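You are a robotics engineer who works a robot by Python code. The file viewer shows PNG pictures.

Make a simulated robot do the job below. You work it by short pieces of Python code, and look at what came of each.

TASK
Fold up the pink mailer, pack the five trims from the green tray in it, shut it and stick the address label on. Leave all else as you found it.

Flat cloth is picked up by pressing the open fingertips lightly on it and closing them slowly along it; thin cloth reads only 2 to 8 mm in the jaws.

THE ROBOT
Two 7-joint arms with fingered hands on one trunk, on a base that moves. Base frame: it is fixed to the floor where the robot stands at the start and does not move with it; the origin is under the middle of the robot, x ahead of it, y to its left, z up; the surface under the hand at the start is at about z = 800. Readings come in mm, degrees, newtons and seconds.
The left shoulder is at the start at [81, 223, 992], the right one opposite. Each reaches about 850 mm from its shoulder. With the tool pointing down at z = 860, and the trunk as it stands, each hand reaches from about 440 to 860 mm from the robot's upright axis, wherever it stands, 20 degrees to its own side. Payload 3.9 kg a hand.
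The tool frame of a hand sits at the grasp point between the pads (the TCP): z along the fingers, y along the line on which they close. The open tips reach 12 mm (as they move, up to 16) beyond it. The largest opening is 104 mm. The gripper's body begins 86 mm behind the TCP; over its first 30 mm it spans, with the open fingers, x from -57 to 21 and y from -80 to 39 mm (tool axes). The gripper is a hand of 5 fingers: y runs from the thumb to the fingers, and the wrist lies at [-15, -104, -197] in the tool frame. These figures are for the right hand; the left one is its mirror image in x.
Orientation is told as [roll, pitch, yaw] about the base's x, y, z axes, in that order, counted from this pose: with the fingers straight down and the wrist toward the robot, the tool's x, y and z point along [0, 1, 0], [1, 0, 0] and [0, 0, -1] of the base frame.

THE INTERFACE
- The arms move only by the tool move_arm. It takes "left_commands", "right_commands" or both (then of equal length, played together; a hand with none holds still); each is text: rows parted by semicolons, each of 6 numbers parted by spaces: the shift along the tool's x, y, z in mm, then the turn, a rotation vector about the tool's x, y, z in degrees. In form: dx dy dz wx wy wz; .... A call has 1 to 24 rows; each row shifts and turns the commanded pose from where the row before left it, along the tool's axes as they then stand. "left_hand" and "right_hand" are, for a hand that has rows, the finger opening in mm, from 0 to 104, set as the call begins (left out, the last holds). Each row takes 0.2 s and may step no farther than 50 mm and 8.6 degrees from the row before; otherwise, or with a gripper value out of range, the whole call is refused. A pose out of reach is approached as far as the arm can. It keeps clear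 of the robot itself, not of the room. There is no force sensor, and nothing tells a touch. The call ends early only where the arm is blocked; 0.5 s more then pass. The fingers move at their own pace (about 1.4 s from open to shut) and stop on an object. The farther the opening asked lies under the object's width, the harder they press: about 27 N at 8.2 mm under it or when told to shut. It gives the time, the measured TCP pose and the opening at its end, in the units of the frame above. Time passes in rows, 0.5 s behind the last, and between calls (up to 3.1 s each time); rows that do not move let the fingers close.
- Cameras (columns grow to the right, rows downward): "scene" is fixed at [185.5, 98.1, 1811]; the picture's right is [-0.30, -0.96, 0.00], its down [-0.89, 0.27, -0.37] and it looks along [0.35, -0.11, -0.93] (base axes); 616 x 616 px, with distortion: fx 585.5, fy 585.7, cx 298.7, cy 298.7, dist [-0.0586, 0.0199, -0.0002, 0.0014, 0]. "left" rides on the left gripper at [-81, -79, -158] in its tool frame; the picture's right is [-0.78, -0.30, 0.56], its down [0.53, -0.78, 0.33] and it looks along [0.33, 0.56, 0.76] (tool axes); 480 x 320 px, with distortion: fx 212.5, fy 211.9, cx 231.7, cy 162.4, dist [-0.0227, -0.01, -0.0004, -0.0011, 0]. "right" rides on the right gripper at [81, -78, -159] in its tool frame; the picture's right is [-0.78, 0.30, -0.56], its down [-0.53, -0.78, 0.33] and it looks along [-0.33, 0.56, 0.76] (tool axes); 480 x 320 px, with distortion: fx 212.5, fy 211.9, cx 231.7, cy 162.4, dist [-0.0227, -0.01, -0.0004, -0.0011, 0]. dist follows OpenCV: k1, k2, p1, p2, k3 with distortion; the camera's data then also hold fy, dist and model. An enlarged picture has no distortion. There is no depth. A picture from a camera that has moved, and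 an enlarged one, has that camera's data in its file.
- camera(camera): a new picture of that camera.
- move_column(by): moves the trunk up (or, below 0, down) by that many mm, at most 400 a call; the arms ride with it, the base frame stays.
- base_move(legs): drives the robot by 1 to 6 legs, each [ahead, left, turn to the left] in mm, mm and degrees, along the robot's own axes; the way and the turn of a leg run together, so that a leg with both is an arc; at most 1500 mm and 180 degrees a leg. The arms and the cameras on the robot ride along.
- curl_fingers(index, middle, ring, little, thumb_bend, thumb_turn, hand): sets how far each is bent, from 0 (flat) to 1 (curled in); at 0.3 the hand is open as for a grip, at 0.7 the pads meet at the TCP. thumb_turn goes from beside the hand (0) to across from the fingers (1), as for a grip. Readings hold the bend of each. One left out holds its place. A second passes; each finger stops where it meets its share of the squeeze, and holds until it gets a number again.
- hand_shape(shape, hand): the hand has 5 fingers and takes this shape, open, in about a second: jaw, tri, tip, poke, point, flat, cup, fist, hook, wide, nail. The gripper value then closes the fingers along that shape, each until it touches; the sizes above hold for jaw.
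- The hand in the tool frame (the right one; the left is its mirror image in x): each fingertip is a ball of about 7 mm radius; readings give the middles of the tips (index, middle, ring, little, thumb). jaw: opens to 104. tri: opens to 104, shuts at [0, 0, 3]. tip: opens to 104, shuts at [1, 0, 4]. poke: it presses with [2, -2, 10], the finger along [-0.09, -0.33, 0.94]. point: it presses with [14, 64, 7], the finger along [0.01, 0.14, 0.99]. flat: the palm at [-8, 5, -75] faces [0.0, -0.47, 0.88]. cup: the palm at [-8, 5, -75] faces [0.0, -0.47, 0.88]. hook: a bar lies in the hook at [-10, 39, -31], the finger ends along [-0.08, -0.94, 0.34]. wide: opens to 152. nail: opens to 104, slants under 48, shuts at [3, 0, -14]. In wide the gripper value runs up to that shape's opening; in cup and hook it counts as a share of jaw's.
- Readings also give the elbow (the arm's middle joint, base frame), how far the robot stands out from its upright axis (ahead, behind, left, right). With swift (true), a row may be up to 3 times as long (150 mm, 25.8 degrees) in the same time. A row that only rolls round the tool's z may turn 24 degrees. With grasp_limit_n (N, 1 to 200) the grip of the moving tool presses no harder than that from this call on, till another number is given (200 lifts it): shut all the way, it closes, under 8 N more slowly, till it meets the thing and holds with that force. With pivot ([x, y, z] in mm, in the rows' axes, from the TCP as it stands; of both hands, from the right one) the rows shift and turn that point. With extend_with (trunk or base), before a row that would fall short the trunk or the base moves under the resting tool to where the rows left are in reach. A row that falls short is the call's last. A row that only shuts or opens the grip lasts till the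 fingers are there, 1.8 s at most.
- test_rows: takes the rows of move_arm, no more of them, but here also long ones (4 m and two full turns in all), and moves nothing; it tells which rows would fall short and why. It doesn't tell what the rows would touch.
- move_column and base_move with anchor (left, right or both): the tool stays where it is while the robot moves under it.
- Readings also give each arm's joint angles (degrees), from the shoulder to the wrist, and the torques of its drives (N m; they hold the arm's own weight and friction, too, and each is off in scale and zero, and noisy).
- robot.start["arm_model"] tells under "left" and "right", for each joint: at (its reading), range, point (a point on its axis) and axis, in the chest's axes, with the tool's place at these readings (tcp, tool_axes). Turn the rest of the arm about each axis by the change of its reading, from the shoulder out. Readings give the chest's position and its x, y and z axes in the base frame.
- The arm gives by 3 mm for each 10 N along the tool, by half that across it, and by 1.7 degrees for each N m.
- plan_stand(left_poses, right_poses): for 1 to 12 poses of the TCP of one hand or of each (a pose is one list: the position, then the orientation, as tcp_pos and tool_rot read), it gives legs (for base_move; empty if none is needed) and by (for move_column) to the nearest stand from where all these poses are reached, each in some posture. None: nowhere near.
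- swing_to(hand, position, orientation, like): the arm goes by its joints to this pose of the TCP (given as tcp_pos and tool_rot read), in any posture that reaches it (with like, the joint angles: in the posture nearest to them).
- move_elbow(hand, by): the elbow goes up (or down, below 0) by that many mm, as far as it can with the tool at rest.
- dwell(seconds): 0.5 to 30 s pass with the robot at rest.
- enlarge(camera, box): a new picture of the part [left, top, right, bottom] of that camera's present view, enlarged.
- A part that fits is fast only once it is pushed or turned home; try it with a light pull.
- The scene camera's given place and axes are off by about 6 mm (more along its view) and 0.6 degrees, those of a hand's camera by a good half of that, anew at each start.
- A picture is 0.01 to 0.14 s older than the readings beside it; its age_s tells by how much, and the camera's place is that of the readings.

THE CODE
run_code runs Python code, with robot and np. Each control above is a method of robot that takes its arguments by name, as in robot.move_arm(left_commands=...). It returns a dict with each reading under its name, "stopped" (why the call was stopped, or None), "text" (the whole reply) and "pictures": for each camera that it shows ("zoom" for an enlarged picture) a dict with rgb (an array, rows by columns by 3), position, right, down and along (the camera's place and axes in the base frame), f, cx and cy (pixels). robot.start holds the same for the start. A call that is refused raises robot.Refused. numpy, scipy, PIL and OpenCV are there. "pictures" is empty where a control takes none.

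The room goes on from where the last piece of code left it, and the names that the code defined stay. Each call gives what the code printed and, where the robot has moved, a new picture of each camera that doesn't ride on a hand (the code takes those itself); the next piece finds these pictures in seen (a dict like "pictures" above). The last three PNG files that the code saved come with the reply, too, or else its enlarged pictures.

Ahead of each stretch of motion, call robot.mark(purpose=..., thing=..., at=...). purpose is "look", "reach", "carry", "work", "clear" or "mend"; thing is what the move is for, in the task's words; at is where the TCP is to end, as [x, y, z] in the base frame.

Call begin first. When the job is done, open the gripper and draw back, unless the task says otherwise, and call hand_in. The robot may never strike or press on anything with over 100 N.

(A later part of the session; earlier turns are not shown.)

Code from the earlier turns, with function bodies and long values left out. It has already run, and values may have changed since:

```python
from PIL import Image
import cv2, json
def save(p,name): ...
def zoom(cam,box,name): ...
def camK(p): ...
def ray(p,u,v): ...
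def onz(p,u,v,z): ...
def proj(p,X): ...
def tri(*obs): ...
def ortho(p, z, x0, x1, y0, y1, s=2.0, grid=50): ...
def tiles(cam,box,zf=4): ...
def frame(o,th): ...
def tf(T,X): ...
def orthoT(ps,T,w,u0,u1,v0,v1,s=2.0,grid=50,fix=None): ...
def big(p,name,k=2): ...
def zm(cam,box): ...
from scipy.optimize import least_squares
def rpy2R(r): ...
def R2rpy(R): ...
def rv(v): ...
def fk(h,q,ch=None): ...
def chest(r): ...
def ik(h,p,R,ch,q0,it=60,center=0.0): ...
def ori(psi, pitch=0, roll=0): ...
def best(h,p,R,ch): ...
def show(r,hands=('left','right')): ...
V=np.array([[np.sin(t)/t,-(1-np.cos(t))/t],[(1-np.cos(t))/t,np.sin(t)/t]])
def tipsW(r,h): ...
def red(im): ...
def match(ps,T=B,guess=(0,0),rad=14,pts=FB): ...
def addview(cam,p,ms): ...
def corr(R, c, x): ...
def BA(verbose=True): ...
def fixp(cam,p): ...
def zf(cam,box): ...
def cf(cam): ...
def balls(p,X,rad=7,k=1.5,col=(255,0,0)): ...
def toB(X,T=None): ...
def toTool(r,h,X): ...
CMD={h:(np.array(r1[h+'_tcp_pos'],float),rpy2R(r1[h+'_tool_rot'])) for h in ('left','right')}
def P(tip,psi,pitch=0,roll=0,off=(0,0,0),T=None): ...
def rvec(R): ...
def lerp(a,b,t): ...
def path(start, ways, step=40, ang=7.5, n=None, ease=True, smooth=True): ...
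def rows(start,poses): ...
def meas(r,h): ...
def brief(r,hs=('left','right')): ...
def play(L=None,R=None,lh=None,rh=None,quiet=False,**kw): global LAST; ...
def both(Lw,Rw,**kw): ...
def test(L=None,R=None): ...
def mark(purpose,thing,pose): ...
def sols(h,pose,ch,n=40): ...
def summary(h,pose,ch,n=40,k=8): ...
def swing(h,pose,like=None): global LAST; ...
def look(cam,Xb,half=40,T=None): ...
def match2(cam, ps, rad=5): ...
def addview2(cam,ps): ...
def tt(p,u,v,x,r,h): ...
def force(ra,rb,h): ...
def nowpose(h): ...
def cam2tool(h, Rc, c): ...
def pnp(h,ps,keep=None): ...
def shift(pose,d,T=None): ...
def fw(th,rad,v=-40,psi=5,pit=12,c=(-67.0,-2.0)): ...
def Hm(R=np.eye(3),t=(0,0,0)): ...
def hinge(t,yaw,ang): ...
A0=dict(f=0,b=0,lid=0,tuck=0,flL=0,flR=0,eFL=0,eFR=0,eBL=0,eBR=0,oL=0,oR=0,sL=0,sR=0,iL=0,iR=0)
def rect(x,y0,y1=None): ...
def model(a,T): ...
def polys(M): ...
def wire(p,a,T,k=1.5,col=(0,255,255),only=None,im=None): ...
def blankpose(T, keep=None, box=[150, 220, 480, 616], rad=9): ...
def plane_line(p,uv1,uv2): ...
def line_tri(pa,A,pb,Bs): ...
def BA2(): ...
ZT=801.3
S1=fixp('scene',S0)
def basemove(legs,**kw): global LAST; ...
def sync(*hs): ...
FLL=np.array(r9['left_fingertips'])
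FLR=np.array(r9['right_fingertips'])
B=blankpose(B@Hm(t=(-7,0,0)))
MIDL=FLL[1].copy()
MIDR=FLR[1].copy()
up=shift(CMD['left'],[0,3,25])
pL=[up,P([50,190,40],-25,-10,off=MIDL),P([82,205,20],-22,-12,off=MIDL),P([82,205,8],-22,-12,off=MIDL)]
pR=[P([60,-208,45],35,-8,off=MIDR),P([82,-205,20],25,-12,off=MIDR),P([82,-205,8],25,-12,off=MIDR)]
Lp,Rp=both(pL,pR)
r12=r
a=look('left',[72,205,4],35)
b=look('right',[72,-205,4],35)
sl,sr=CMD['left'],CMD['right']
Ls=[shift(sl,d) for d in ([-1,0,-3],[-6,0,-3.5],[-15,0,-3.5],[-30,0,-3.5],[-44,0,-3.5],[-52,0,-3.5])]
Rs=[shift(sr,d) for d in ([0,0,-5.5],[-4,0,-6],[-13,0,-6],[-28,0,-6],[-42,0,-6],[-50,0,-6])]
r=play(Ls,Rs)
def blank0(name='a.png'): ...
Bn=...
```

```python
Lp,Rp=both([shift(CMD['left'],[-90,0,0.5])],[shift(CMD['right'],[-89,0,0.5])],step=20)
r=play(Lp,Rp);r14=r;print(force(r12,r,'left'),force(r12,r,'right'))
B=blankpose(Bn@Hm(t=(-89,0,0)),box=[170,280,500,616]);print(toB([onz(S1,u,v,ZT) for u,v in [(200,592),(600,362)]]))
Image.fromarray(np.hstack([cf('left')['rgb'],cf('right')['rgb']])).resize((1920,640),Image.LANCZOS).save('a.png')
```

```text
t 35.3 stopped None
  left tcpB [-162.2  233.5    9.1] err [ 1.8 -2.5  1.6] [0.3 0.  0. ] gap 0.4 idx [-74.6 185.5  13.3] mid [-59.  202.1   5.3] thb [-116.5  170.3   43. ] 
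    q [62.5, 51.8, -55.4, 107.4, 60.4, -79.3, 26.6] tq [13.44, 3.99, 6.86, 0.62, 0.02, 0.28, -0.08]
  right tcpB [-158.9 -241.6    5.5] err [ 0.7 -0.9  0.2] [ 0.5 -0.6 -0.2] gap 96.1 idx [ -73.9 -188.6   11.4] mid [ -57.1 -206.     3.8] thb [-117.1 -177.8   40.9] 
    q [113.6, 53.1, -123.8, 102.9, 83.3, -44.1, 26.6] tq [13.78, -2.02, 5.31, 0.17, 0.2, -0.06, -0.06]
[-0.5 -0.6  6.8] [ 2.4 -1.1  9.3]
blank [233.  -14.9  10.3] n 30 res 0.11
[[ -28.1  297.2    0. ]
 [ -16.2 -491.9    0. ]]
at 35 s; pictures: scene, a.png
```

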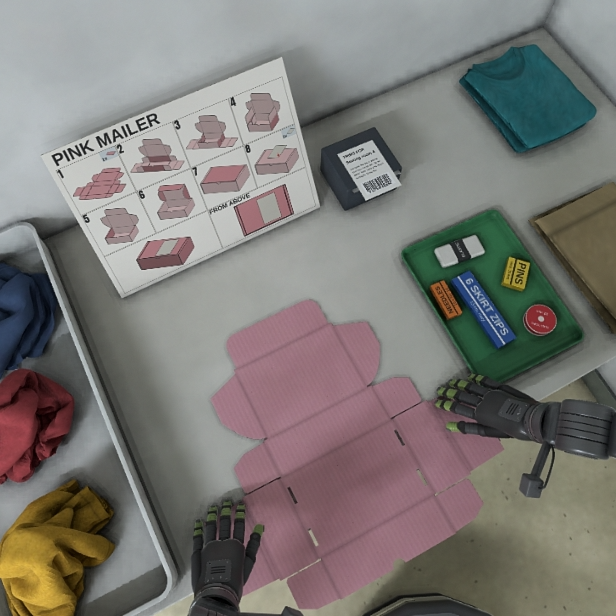

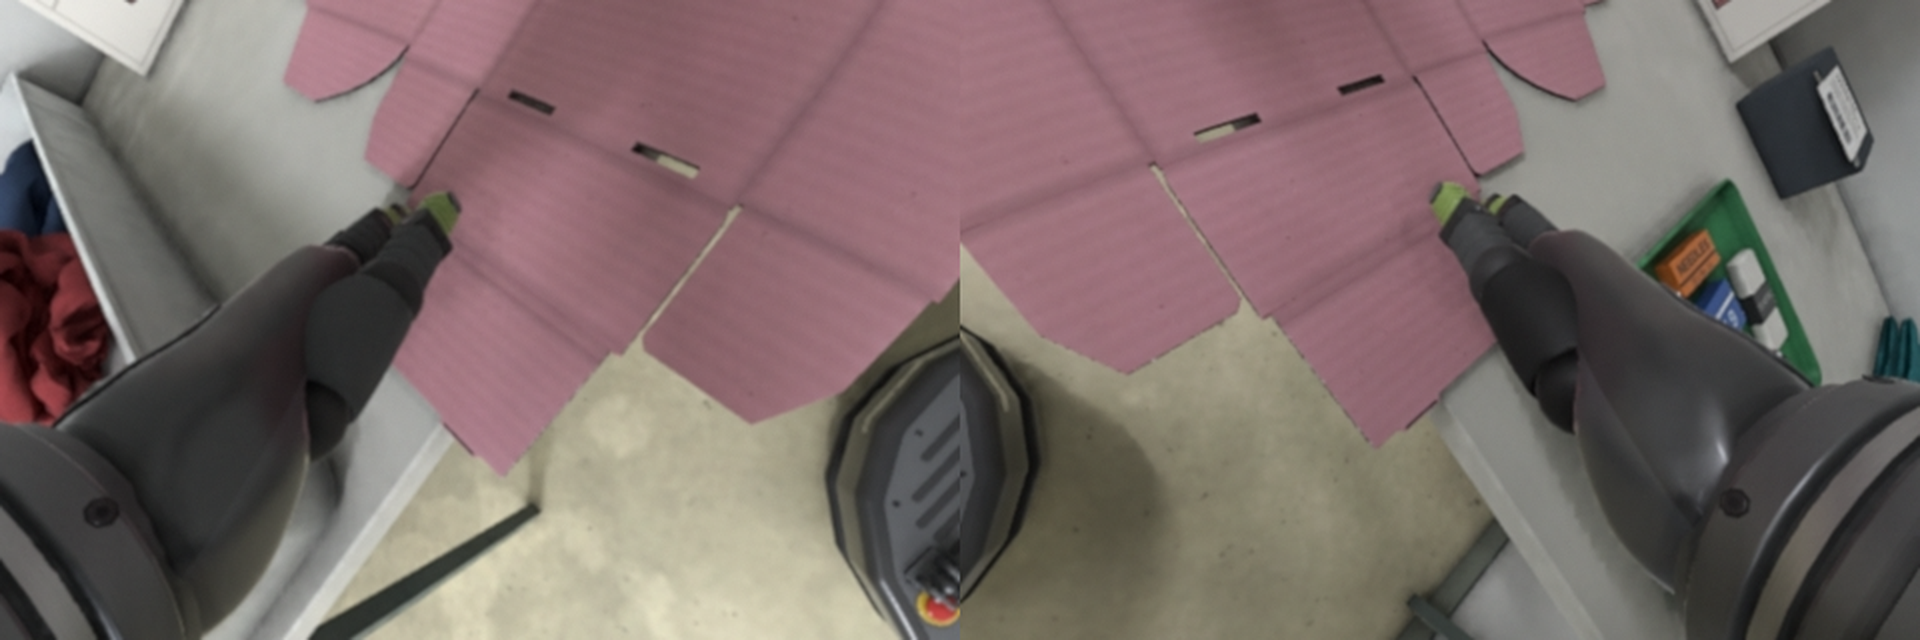

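```python
Bm=B@Hm(t=(-60,0,0))
pL=[shift(CMD['left'],[2,0,22]),P([-58,80,32],-35,-12,off=MIDL,T=Bm)]
pR=[shift(CMD['right'],[4,0,18]),P([155,-208,32],72,10,off=MIDR,T=Bm)]
Lp,Rp=both(pL,pR);test(Lp,Rp)
mark('reach','back wall of the pink mailer',P([155,-208,32],72,10,off=MIDR))
r=play(Lp,Rp)
r=basemove([[60,2,0]]);sync('left','right');brief(r);r15=r
```

```text
every row is in reach
left fingertips at the last pose, as now bent (base frame): [[87.0, 25.0, 840.0], [104.0, 42.0, 832.0], [107.0, 65.0, 839.0], [98.0, 93.0, 855.0], [44.0, 13.0, 870.0]]
right fingertips at the last pose, as now bent (base frame): [[339.0, -212.0, 837.0], [364.0, -204.0, 833.0], [384.0, -216.0, 837.0], [403.0, -242.0, 846.0], [306.0, -250.0, 852.0]]
t 37.6 stopped None
  left tcpB [-211.2  134.1   35.2] err [1.1 0.5 0.7] [0.3 0.1 0. ] gap 0.4 idx [-136.7   67.5   39.3] mid [-117.8   80.1   31.2] thb [-180.9   62.2   69.1] 
    q [60.2, 47.5, -58.7, 142.7, 56.8, -94.3, 48.2] tq [10.02, 3.01, 5.35, 0.38, -0.47, 0.25, -0.03]
  right tcpB [  52.  -302.7   -5.3] err [-1.2 -1.8  0.5] [ 0.2 -0.  -0.1] gap 96.1 idx [  68.2 -212.9   36.5] mid [  94.1 -212.2   26.8] thb [  28.3 -245.2   51.2] 
    q [86.8, 47.7, -93.4, 53.8, 139.4, -64.7, -84.3] tq [18.39, 0.87, 5.88, 0.65, 0.86, 0.18, 0.08]
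base [-296.9, -90.4, 8.6] -> [-243.4, -81.7, 8.7] None
t 39.2 stopped None
  left tcpB [-152.5  135.1   34.6] err [0. 0. 0.] [0. 0. 0.] gap 0.4 idx [-78.   68.6  38.7] mid [-59.   81.2  30.6] thb [-122.1   63.3   68.5] 
    q [60.2, 47.6, -58.7, 142.6, 56.9, -94.2, 48.2] tq [9.88, 3.78, 5.44, -0.03, -0.49, 0.37, -0.1]
  right tcpB [ 110.8 -302.6   -4.7] err [0. 0. 0.] [0. 0. 0.] gap 96.1 idx [ 127.5 -212.8   36.7] mid [ 153.4 -212.2   27. ] thb [  87.4 -244.9   51.6] 
    q [86.9, 47.8, -93.5, 54.0, 139.2, -64.4, -84.1] tq [18.14, 0.6, 6.12, -0.01, 1.0, 0.05, -0.02]
at 39 s; pictures: scene
```

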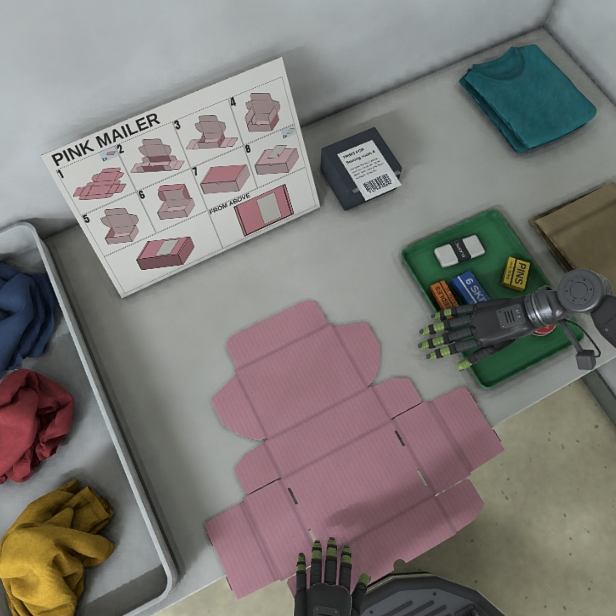

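```python
st=CMD['left'];mark('work','base of the pink mailer',shift(st,[0,0,-35]))
r=play([shift(st,[0,0,z]) for z in (-8,-18,-24,-28,-32,-35)],None);r16=r;print(force(r15,r,'left'),r['right_fingertips'],r['right_bend'])
Image.fromarray(np.hstack([cf('left')['rgb'],cf('right')['rgb']])).resize((1920,640),Image.LANCZOS).save('a.png')
big(look('right',[140,-130,15],110),'b.png',3)
```

```text
t 40.9 stopped None
  left tcpB [-149.6  134.4    1. ] err [ 2.9 -0.7  1.4] [-0.2 -0.4 -0.2] gap 0.4 idx [-75.3  67.6   5.8] mid [-56.   80.1  -1.2] thb [-119.7   62.6   35.4] 
    q [55.3, 48.6, -61.9, 141.1, 49.8, -89.7, 46.3] tq [8.83, 4.5, 4.74, 1.01, -0.42, 0.06, 0.03]
[ 1.6 -1.4 -0.7] [[12.4, 96.3, -25.1], [-12.0, 103.2, -14.0], [-32.7, 97.9, -24.8], [-55.0, 75.3, -36.9], [40.4, 56.5, -47.2]] [0.01, 0.01, 0.0, 0.0, 0.32, 0.0]
at 41 s; pictures: scene, a.png, b.png
```

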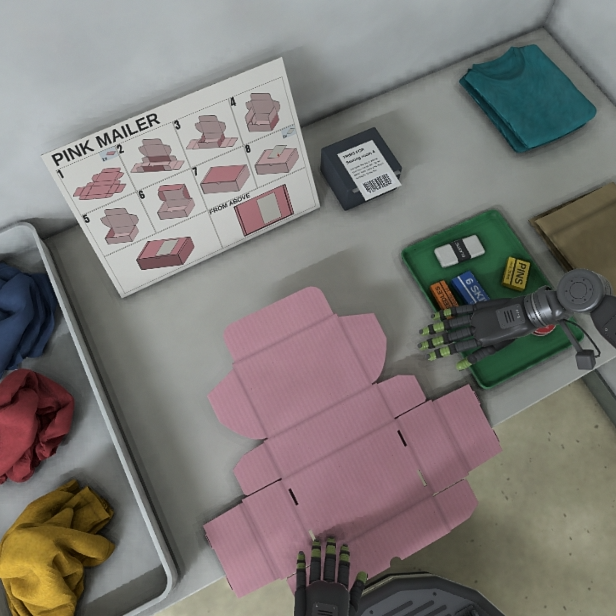

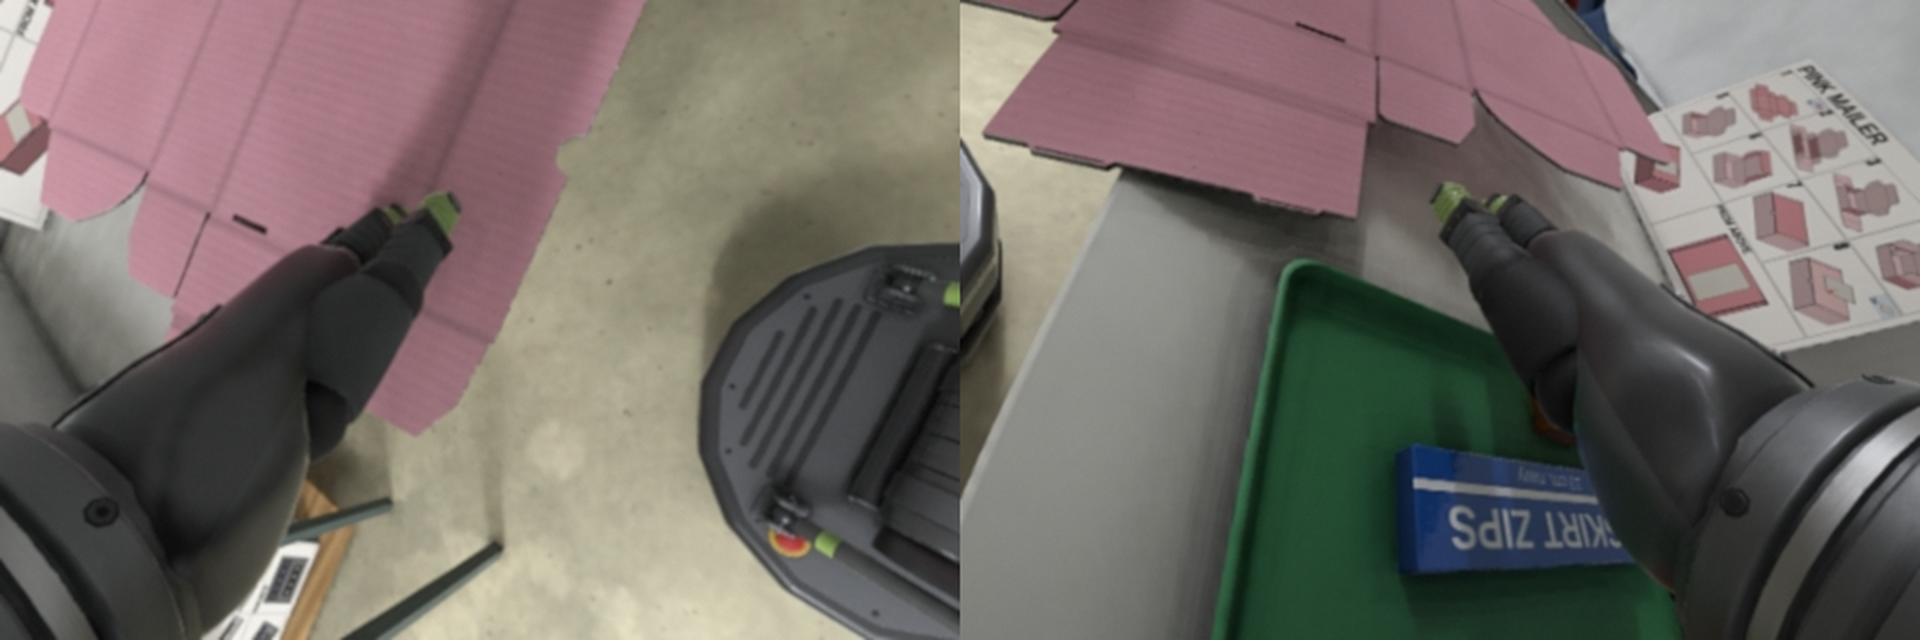

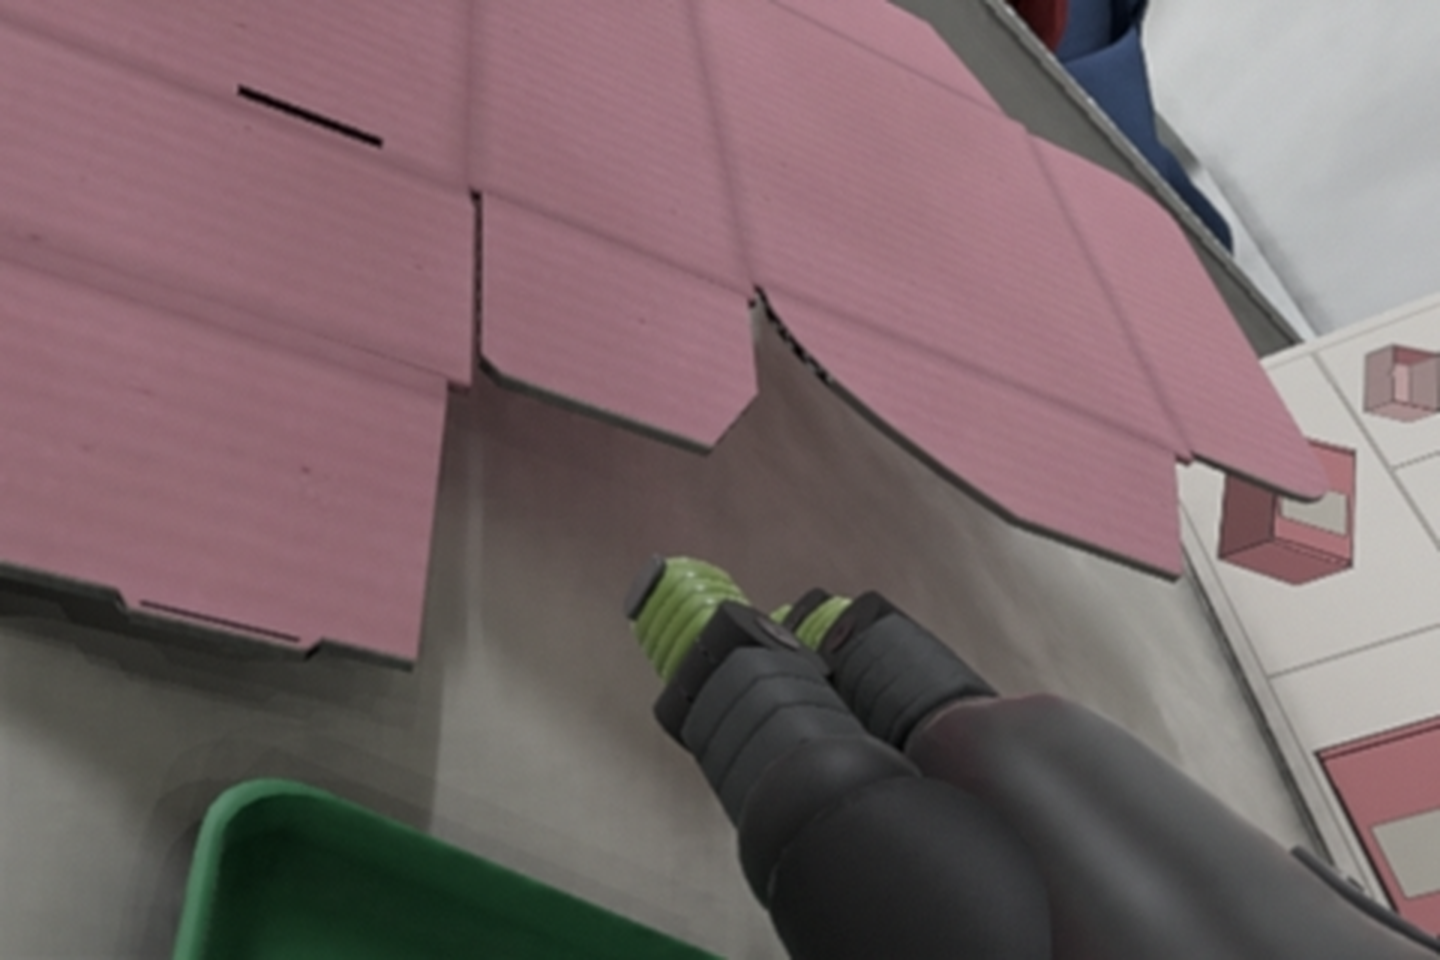

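```python
from scipy.ndimage import map_coordinates
from matplotlib.path import Path as MPath
def edgemap(p):
    im=cv2.GaussianBlur(np.ascontiguousarray(p['rgb']),(0,0),0.8);rd=red(im)
    pink=((rd>0.055)&(im[...,2].astype(int)>im[...,1].astype(int)-3)).astype(np.uint8)
    near=cv2.dilate(pink,np.ones((5,5),np.uint8))
    g=cv2.cvtColor(im,cv2.COLOR_RGB2GRAY);lg=np.clip(np.log(g.astype(np.float32)+8)*80-170,0,255).astype(np.uint8)
    e=(cv2.Canny(lg,14,30,L2gradient=True)>0)|(cv2.Canny(np.clip(rd*900+60,0,255).astype(np.uint8),60,110,L2gradient=True)>0)
    e=e&(near>0);return cv2.distanceTransform((~e).astype(np.uint8),cv2.DIST_L2,5),e
def inpoly(pl,Q):
    pl=np.array(pl,float);x,y=Q[:,0],Q[:,1];ins=np.zeros(len(Q),bool)
    for (x1,y1),(x2,y2) in zip(pl,np.roll(pl,-1,0)):
        if y1!=y2: ins^=((y1>y)!=(y2>y))&(x<(x2-x1)*(y-y1)/(y2-y1)+x1)
    return ins
SAMP={}
for nm,(T_,pl) in model({},np.eye(4)).items():
    pl=np.array(pl,float);S=[]
    for a_,b_ in zip(pl,np.roll(pl,-1,0)):
        n=max(1,int(np.linalg.norm(b_-a_)/6));S+=[a_+(b_-a_)*(i+.5)/n for i in range(n)]
    SAMP[nm]=np.c_[np.array(S),np.zeros(len(S))]
def samples(M): return np.vstack([tf(M[nm][0],SAMP[nm]) for nm in SAMP])
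def visible(M,X,c):
    vis=np.ones(len(X),bool)
    for nm,(T,pl) in M.items():
        if nm.startswith('slot'): continue
        cl=(c-T[:3,3])@T[:3,:3];Xl=(X-T[:3,3])@T[:3,:3];den=cl[2]-Xl[:,2]
        t=np.where(np.abs(den)>1e-6,cl[2]/np.where(np.abs(den)>1e-6,den,1),2);Q=cl+(Xl-cl)*t[:,None]
        vis&=~((t>0)&(t<1)&((1-t)*np.linalg.norm(Xl-cl,axis=1)>4)&inpoly(pl,Q))
    return vis
POSEK=('du','dv','dw','rx','ry','yaw')
def applyT(T,d): return T@Hm(rv([0,0,d.get('yaw',0)])@rv([d.get('rx',0),d.get('ry',0),0]),(d.get('du',0),d.get('dv',0),d.get('dw',0)))
def fit(views,a,T,free,scales=(6,3,1.5,0.8),pts=(),quiet=False):
    a={**A0,**a};E=[edgemap(p)[0] for p in views];x=np.array([a.get(k,0.) for k in free],float);x0=x.copy()
    def un(x):
        d=dict(zip(free,x));return {**a,**{k:v for k,v in d.items() if k not in POSEK}},applyT(T,d)
    for sc in scales:
        M=model(*un(x));X=samples(M);sel=[]
        for p in views:
            uv=proj(p,X);h,w=p['rgb'].shape[:2];Y=X-p['position'];dep=Y@p['along']
            k=visible(M,X,p['position'])&(uv[:,0]>3)&(uv[:,1]>3)&(uv[:,0]<w-4)&(uv[:,1]<h-4)&(dep>0.45*np.linalg.norm(Y,axis=1));sel.append((k,dep[k]/p['f']))
        def res(x):
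            M=model(*un(x));X=samples(M);out=[(x-x0)*0.02]
            for p,e,(k,s_) in zip(views,E,sel):
                uv=proj(p,X[k]);out.append(map_coordinates(e,[uv[:,1],uv[:,0]],order=1,mode='nearest')*s_)
            for p,nm,xy,px in pts:
                Xp=tf(M[nm][0],[xy[0],xy[1],0]);out.append(np.tile((proj(p,Xp)[0]-px)*((Xp-p['position'])@p['along'])/p['f'],25))
            return np.concatenate(out)
        o=least_squares(res,x,loss='arctan' if sc<2 else 'cauchy',f_scale=sc,diff_step=None,x_scale=1.0,max_nfev=25,jac=lambda x:np.array([(res(x+0.15*np.eye(len(x))[i])-res(x-0.15*np.eye(len(x))[i]))/0.3 for i in range(len(x))]).T);x=o.x
    if not quiet: print({k:round(float(v),1) for k,v in zip(free,x)},'inl',np.mean(np.abs(o.fun)<1).round(2))
    return un(x)
def wire(p,a,T,k=1.5,col=(0,255,255)):
    im=cv2.resize(np.ascontiguousarray(p['rgb']),None,fx=k,fy=k,interpolation=cv2.INTER_CUBIC)
    M=model(a,T);X=samples(M);Y=X-p['position'];ok=visible(M,X,p['position'])&(Y@p['along']>0.45*np.linalg.norm(Y,axis=1))
    for u,v in (proj(p,X[ok])+0.5)*k-0.5: cv2.circle(im,(int(u*16),int(v*16)),17,col,-1,cv2.LINE_AA,4)
    return im
SBOX=[170,280,506,616]
def views3(): return [zf('scene',SBOX),zf('left',[0,0,480,320]),zf('right',[0,0,480,320])]
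def sheet(V,a=None,T=None,name='a.png'):
    ims=[wire(p,a,T,k) if a is not None else cv2.resize(np.ascontiguousarray(p['rgb']),None,fx=k,fy=k,interpolation=cv2.INTER_CUBIC) for p,k in zip(V,(1.7,1.635,1.635))]
    rgt=np.vstack(ims[1:]);H=max(ims[0].shape[0],rgt.shape[0]);pad=lambda m:np.pad(m,((0,H-m.shape[0]),(0,0),(0,0)))
    Image.fromarray(np.hstack([pad(ims[0]),pad(rgt)])).save(name)
V=views3()
Tg=B@Hm(t=(-25,0,0))@Hm(rv([0,-15,0]))@Hm(t=(25,0,0))
a1,T1=fit(V,{'b':-3},Tg,['du','dv','dw','ry','yaw','b','lid','f'])
sheet(V,a1,T1)
print({k:toB(v) for k,v in polys(model(a1,T1)).items() if k in('b','eBR','flR','tuck','oR')})
```

```text
Traceback (most recent call last):
  File "code42", line 3, in <module>
    from matplotlib.path import Path as MPath
ModuleNotFoundError: No module named 'matplotlib'
at 41 s; pictures: none, as the robot has not moved
```

```python
from scipy.ndimage import map_coordinates
def edgemap(p):
    im=cv2.GaussianBlur(np.ascontiguousarray(p['rgb']),(0,0),0.8);rd=red(im)
    pink=((rd>0.055)&(im[...,2].astype(int)>im[...,1].astype(int)-3)).astype(np.uint8)
    near=cv2.dilate(pink,np.ones((5,5),np.uint8))
    g=cv2.cvtColor(im,cv2.COLOR_RGB2GRAY);lg=np.clip(np.log(g.astype(np.float32)+8)*80-170,0,255).astype(np.uint8)
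    e=(cv2.Canny(lg,14,30,L2gradient=True)>0)|(cv2.Canny(np.clip(rd*900+60,0,255).astype(np.uint8),60,110,L2gradient=True)>0)
    e=e&(near>0);return cv2.distanceTransform((~e).astype(np.uint8),cv2.DIST_L2,5),e
def inpoly(pl,Q):
    pl=np.array(pl,float);x,y=Q[:,0],Q[:,1];ins=np.zeros(len(Q),bool)
    for (x1,y1),(x2,y2) in zip(pl,np.roll(pl,-1,0)):
        if y1!=y2: ins^=((y1>y)!=(y2>y))&(x<(x2-x1)*(y-y1)/(y2-y1)+x1)
    return ins
SAMP={}
for nm,(T_,pl) in model({},np.eye(4)).items():
    pl=np.array(pl,float);S=[]
    for a_,b_ in zip(pl,np.roll(pl,-1,0)):
        n=max(1,int(np.linalg.norm(b_-a_)/6));S+=[a_+(b_-a_)*(i+.5)/n for i in range(n)]
    SAMP[nm]=np.c_[np.array(S),np.zeros(len(S))]
def samples(M): return np.vstack([tf(M[nm][0],SAMP[nm]) for nm in SAMP])
def visible(M,X,c):
    vis=np.ones(len(X),bool)
    for nm,(T,pl) in M.items():
        if nm.startswith('slot'): continue
        cl=(c-T[:3,3])@T[:3,:3];Xl=(X-T[:3,3])@T[:3,:3];den=cl[2]-Xl[:,2]
        t=np.where(np.abs(den)>1e-6,cl[2]/np.where(np.abs(den)>1e-6,den,1),2);Q=cl+(Xl-cl)*t[:,None]
        vis&=~((t>0)&(t<1)&((1-t)*np.linalg.norm(Xl-cl,axis=1)>4)&inpoly(pl,Q))
    return vis
POSEK=('du','dv','dw','rx','ry','yaw')
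def applyT(T,d): return T@Hm(rv([0,0,d.get('yaw',0)])@rv([d.get('rx',0),d.get('ry',0),0]),(d.get('du',0),d.get('dv',0),d.get('dw',0)))
def fit(views,a,T,free,scales=(6,3,1.5,0.8),pts=(),quiet=False):
    a={**A0,**a};E=[edgemap(p)[0] for p in views];x=np.array([a.get(k,0.) for k in free],float);x0=x.copy()
    def un(x):
        d=dict(zip(free,x));return {**a,**{k:v for k,v in d.items() if k not in POSEK}},applyT(T,d)
    for sc in scales:
        M=model(*un(x));X=samples(M);sel=[]
        for p in views:
            uv=proj(p,X);h,w=p['rgb'].shape[:2];Y=X-p['position'];dep=Y@p['along']
            k=visible(M,X,p['position'])&(uv[:,0]>3)&(uv[:,1]>3)&(uv[:,0]<w-4)&(uv[:,1]<h-4)&(dep>0.45*np.linalg.norm(Y,axis=1));sel.append((k,dep[k]/p['f']))
        def res(x):
            M=model(*un(x));X=samples(M);out=[(x-x0)*0.02]
            for p,e,(k,s_) in zip(views,E,sel):
                uv=proj(p,X[k]);out.append(map_coordinates(e,[uv[:,1],uv[:,0]],order=1,mode='nearest')*s_)
            for p,nm,xy,px in pts:
                Xp=tf(M[nm][0],[xy[0],xy[1],0]);out.append(np.tile((proj(p,Xp)[0]-px)*((Xp-p['position'])@p['along'])/p['f'],25))
            return np.concatenate(out)
        o=least_squares(res,x,loss='arctan' if sc<2 else 'cauchy',f_scale=sc,max_nfev=25,jac=lambda x:np.array([(res(x+0.15*np.eye(len(x))[i])-res(x-0.15*np.eye(len(x))[i]))/0.3 for i in range(len(x))]).T);x=o.x
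    if not quiet: print({k:round(float(v),1) for k,v in zip(free,x)},'inl',np.mean(np.abs(o.fun)<1).round(2))
    return un(x)
def wire(p,a,T,k=1.5,col=(0,255,255)):
    im=cv2.resize(np.ascontiguousarray(p['rgb']),None,fx=k,fy=k,interpolation=cv2.INTER_CUBIC)
    M=model(a,T);X=samples(M);Y=X-p['position'];ok=visible(M,X,p['position'])&(Y@p['along']>0.45*np.linalg.norm(Y,axis=1))
    for u,v in (proj(p,X[ok])+0.5)*k-0.5: cv2.circle(im,(int(u*16),int(v*16)),17,col,-1,cv2.LINE_AA,4)
    return im
SBOX=[170,280,506,616]
def views3(): return [zf('scene',SBOX),zf('left',[0,0,480,320]),zf('right',[0,0,480,320])]
def sheet(V,a=None,T=None,name='a.png'):
    ims=[wire(p,a,T,k) if a is not None else cv2.resize(np.ascontiguousarray(p['rgb']),None,fx=k,fy=k,interpolation=cv2.INTER_CUBIC) for p,k in zip(V,(1.7,1.635,1.635))]
    rgt=np.vstack(ims[1:]);H=max(ims[0].shape[0],rgt.shape[0]);pad=lambda m:np.pad(m,((0,H-m.shape[0]),(0,0),(0,0)))
    Image.fromarray(np.hstack([pad(ims[0]),pad(rgt)])).save(name)
V=views3()
Tg=B@Hm(t=(-25,0,0))@Hm(rv([0,-15,0]))@Hm(t=(25,0,0))
a1,T1=fit(V,{'b':-3},Tg,['du','dv','dw','ry','yaw','b','lid','f'])
sheet(V,a1,T1)
print({k:toB(v) for k,v in polys(model(a1,T1)).items() if k in('b','eBR','flR','tuck','oR')})
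```

```text
{'du': -0.8, 'dv': 0.4, 'dw': 1.6, 'ry': 0.1, 'yaw': 0.0, 'b': 1.6, 'lid': -1.4, 'f': -0.7} inl 0.32
{'b': array([[  64.5, -104.9,   26.6],
       [ 130. , -104.8,   46. ],
       [ 129.8,  105.8,   46. ],
       [  64.3,  105.7,   26.5]]), 'eBR': array([[  66.9, -104.9,   27.3],
       [  66.9, -164.9,   27.3],
       [  70.3, -168.9,   28.3],
       [ 113. , -168.8,   41. ],
       [ 124.9, -144.3,   44.5],
       [ 127.3, -104.8,   45.2]]), 'flR': array([[ 131.9,  -96.5,   46.5],
       [ 133.8, -106.5,   47.1],
       [ 139.6, -117.5,   48.6],
       [ 150.3, -130.5,   51.5],
       [ 165.7, -142.5,   55.7],
       [ 187.4, -155. ,   61.6],
       [ 233.3, -154.9,   74. ],
       [ 252.5,  -96.4,   79.2]]), 'tuck': array([[258.9, -91.4,  80.9],
       [299.5, -91.4,  91.9],
       [312. , -84.4,  95.3],
       [318.7, -71.4,  97.1],
       [318.6,  72.6,  97.1],
       [311.9,  85.6,  95.3],
       [299.3,  92.6,  91.9],
       [258.8,  92.6,  80.9]]), 'oR': array([[ -69.8, -107.7,   -9.3],
       [ -69.7, -176.2,   -9.3],
       [  65.5, -176.1,   26.8],
       [  65.5, -107.6,   26.8]])}
at 41 s; pictures: a.png
```

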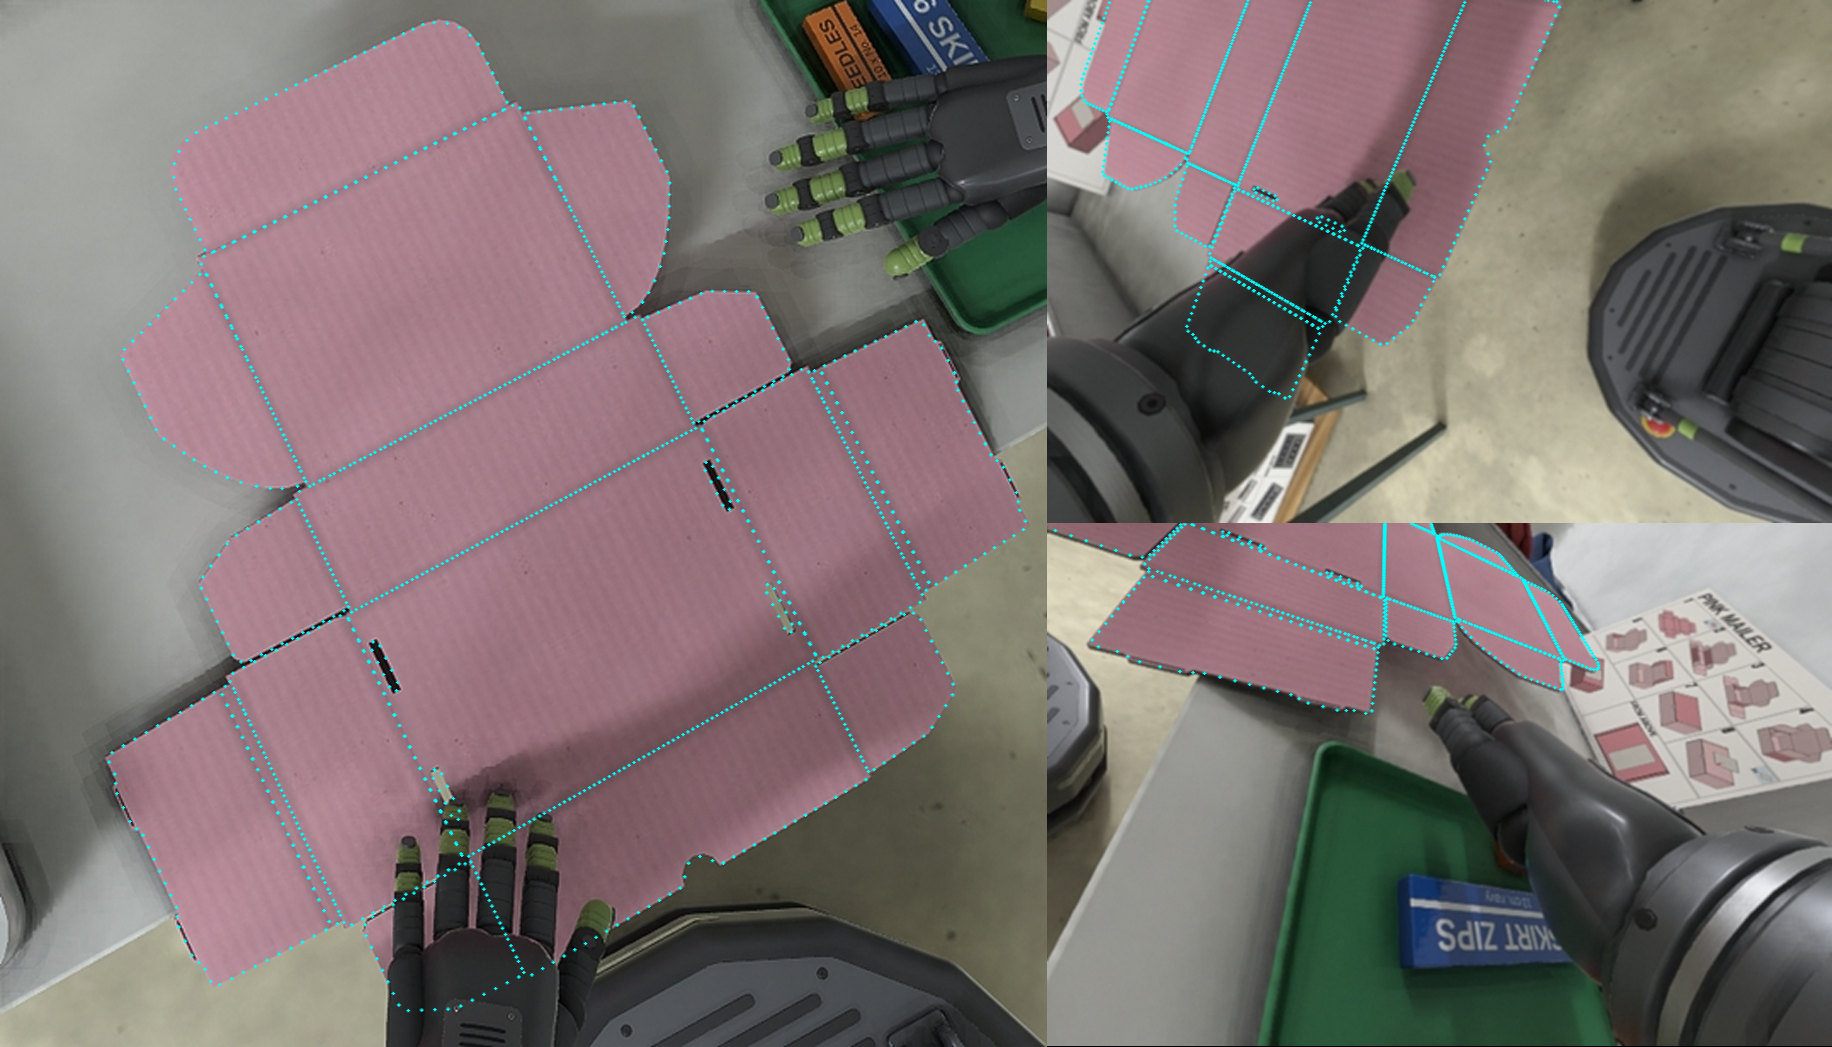

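```python
THR=FLR[4].copy();THL=FLL[4].copy()
pR=[P([185,-200,55],56,17,off=THR),P([213,-133,56],50,20,off=THR)]
Rp=path(CMD['right'],pR,step=30);test(R=Rp)
mark('reach','lid of the pink mailer',pR[-1])
r=play(None,Rp);r17=r
V=views3();a1,T1=fit(V,a1,T1,['du','dv','dw','ry','yaw','b','lid','flR'],scales=(2,1));sheet(V,a1,T1)
big(look('right',[213,-135,60],50),'b.png',2)
```

```text
every row is in reach
right fingertips at the last pose, as now bent (base frame): [[514.0, -82.0, 849.0], [538.0, -85.0, 842.0], [554.0, -103.0, 849.0], [560.0, -135.0, 854.0], [467.0, -107.0, 856.0]]
t 42.9 stopped None
  right tcpB [ 222.2 -188.1   -6.8] err [ 2.  -0.8  0.9] [-0.1  0.   0.2] gap 96.1 idx [ 265.1 -117.1   49.6] mid [ 290.5 -124.9   41.5] thb [ 214.9 -133.8   56.8] 
    q [82.6, 32.8, -87.7, 47.4, 137.0, -39.4, -67.2] tq [20.92, 1.23, 6.24, 1.36, 0.78, 0.52, -0.02]
{'du': 0.3, 'dv': -0.1, 'dw': 2.7, 'ry': -2.7, 'yaw': 0.0, 'b': -0.1, 'lid': -0.4, 'flR': 0.3} inl 0.33
at 43 s; pictures: scene, a.png, b.png
```

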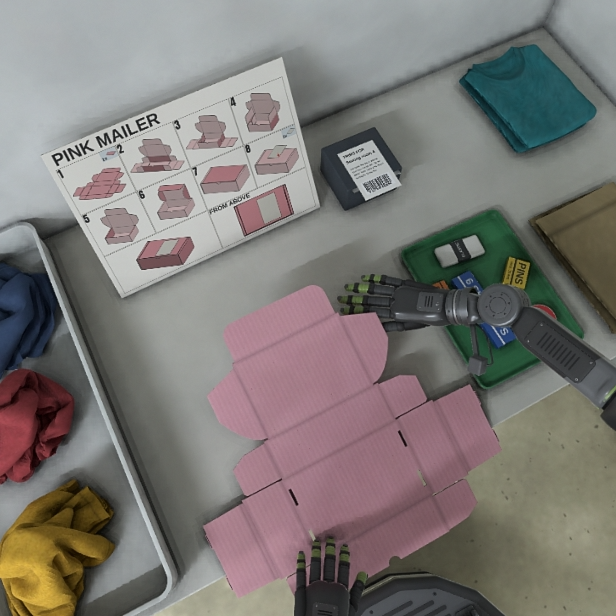

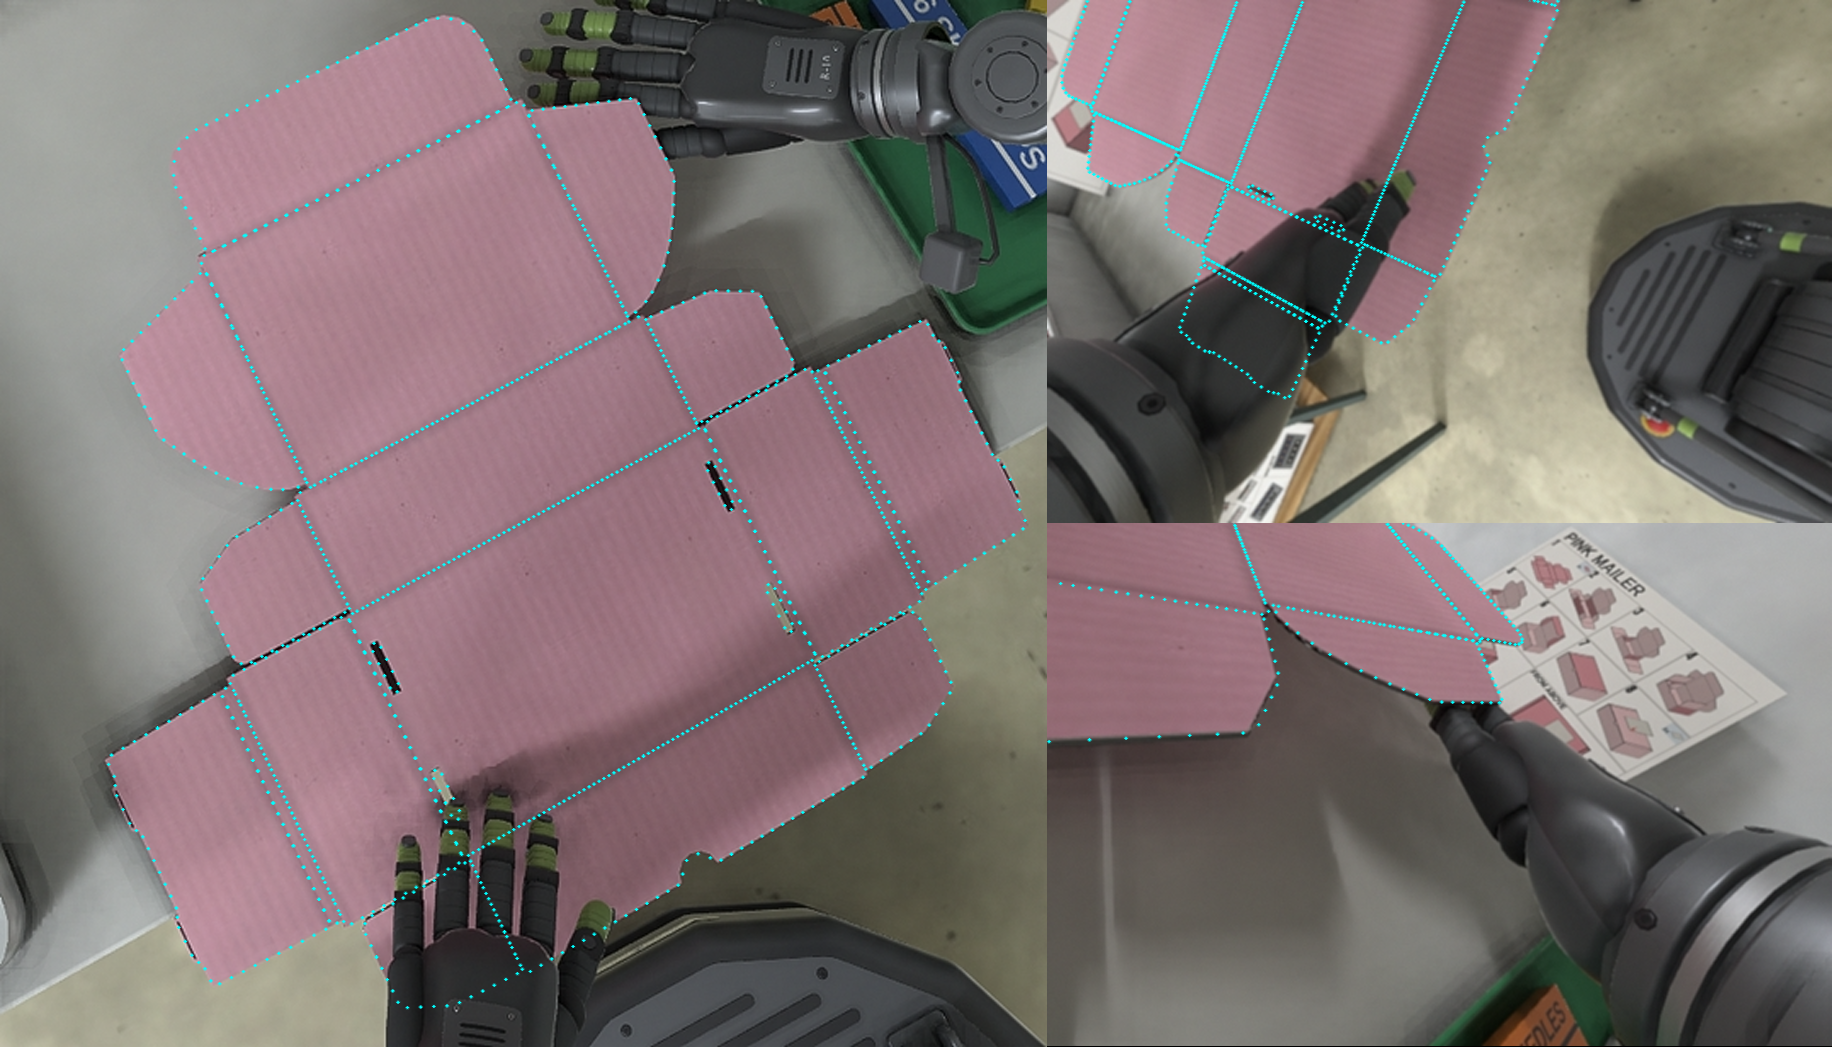

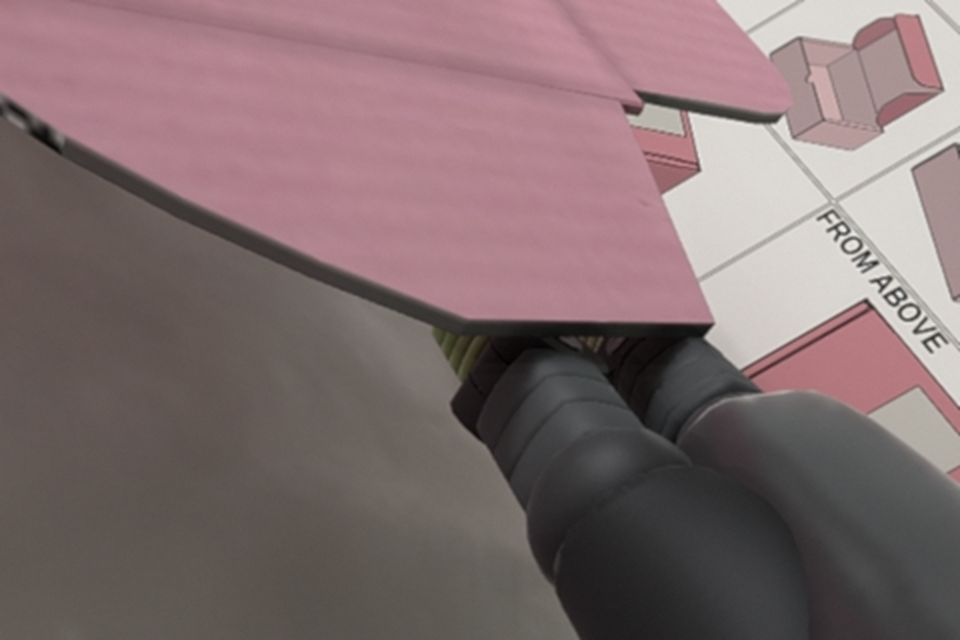

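```python
MIDL=np.array(r17['left_fingertips'][1]);print(MIDL)
pL=[P([-54,79,18],-35,-12,off=MIDL),P([22,64,42],-40,-4,off=MIDL),P([33,60,36],-40,-2,off=MIDL)]
Lp=path(CMD['left'],pL,step=25)+[P([35,60,w],-40,-2,off=MIDL) for w in (26,18,11,6,3)]
test(L=Lp);mark('work','base of the pink mailer',Lp[-1])
r=play(Lp,None);r18=r;print(force(r15,r,'left'),force(r17,r,'right'))
V=views3();a1,T1=fit(V,{'b':26},B,['du','dv','dw','ry','rx','yaw','b','lid','flR']);sheet(V,a1,T1)
```

```text
[ 10.8 105.7 -20.4]
every row is in reach
left fingertips at the last pose, as now bent (base frame): [[239.0, 35.0, 809.0], [259.0, 50.0, 804.0], [263.0, 73.0, 808.0], [254.0, 102.0, 820.0], [191.0, 29.0, 833.0]]
t 45.7 stopped None
  left tcpB [-51.5 117.8 -10.4] err [ 1.9 -2.3  3.3] [-0.5 -1.5 -0.1] gap 0.4 idx [15.2 46.1 13.7] mid [38.1 56.4 10.3] thb [-34.   48.7  36.1] 
    q [53.2, 47.7, -58.8, 126.4, 46.5, -71.1, 30.2] tq [8.01, 3.97, 4.17, 0.38, 0.15, -0.17, -0.05]
[ 3.4 -0.9  1.7] [-0.5 -0.7 -1.1]
{'du': -6.8, 'dv': 0.9, 'dw': 13.7, 'ry': -0.6, 'rx': -4.2, 'yaw': -0.5, 'b': 10.5, 'lid': 14.5, 'flR': -0.6} inl 0.31
at 46 s; pictures: scene, a.png
```

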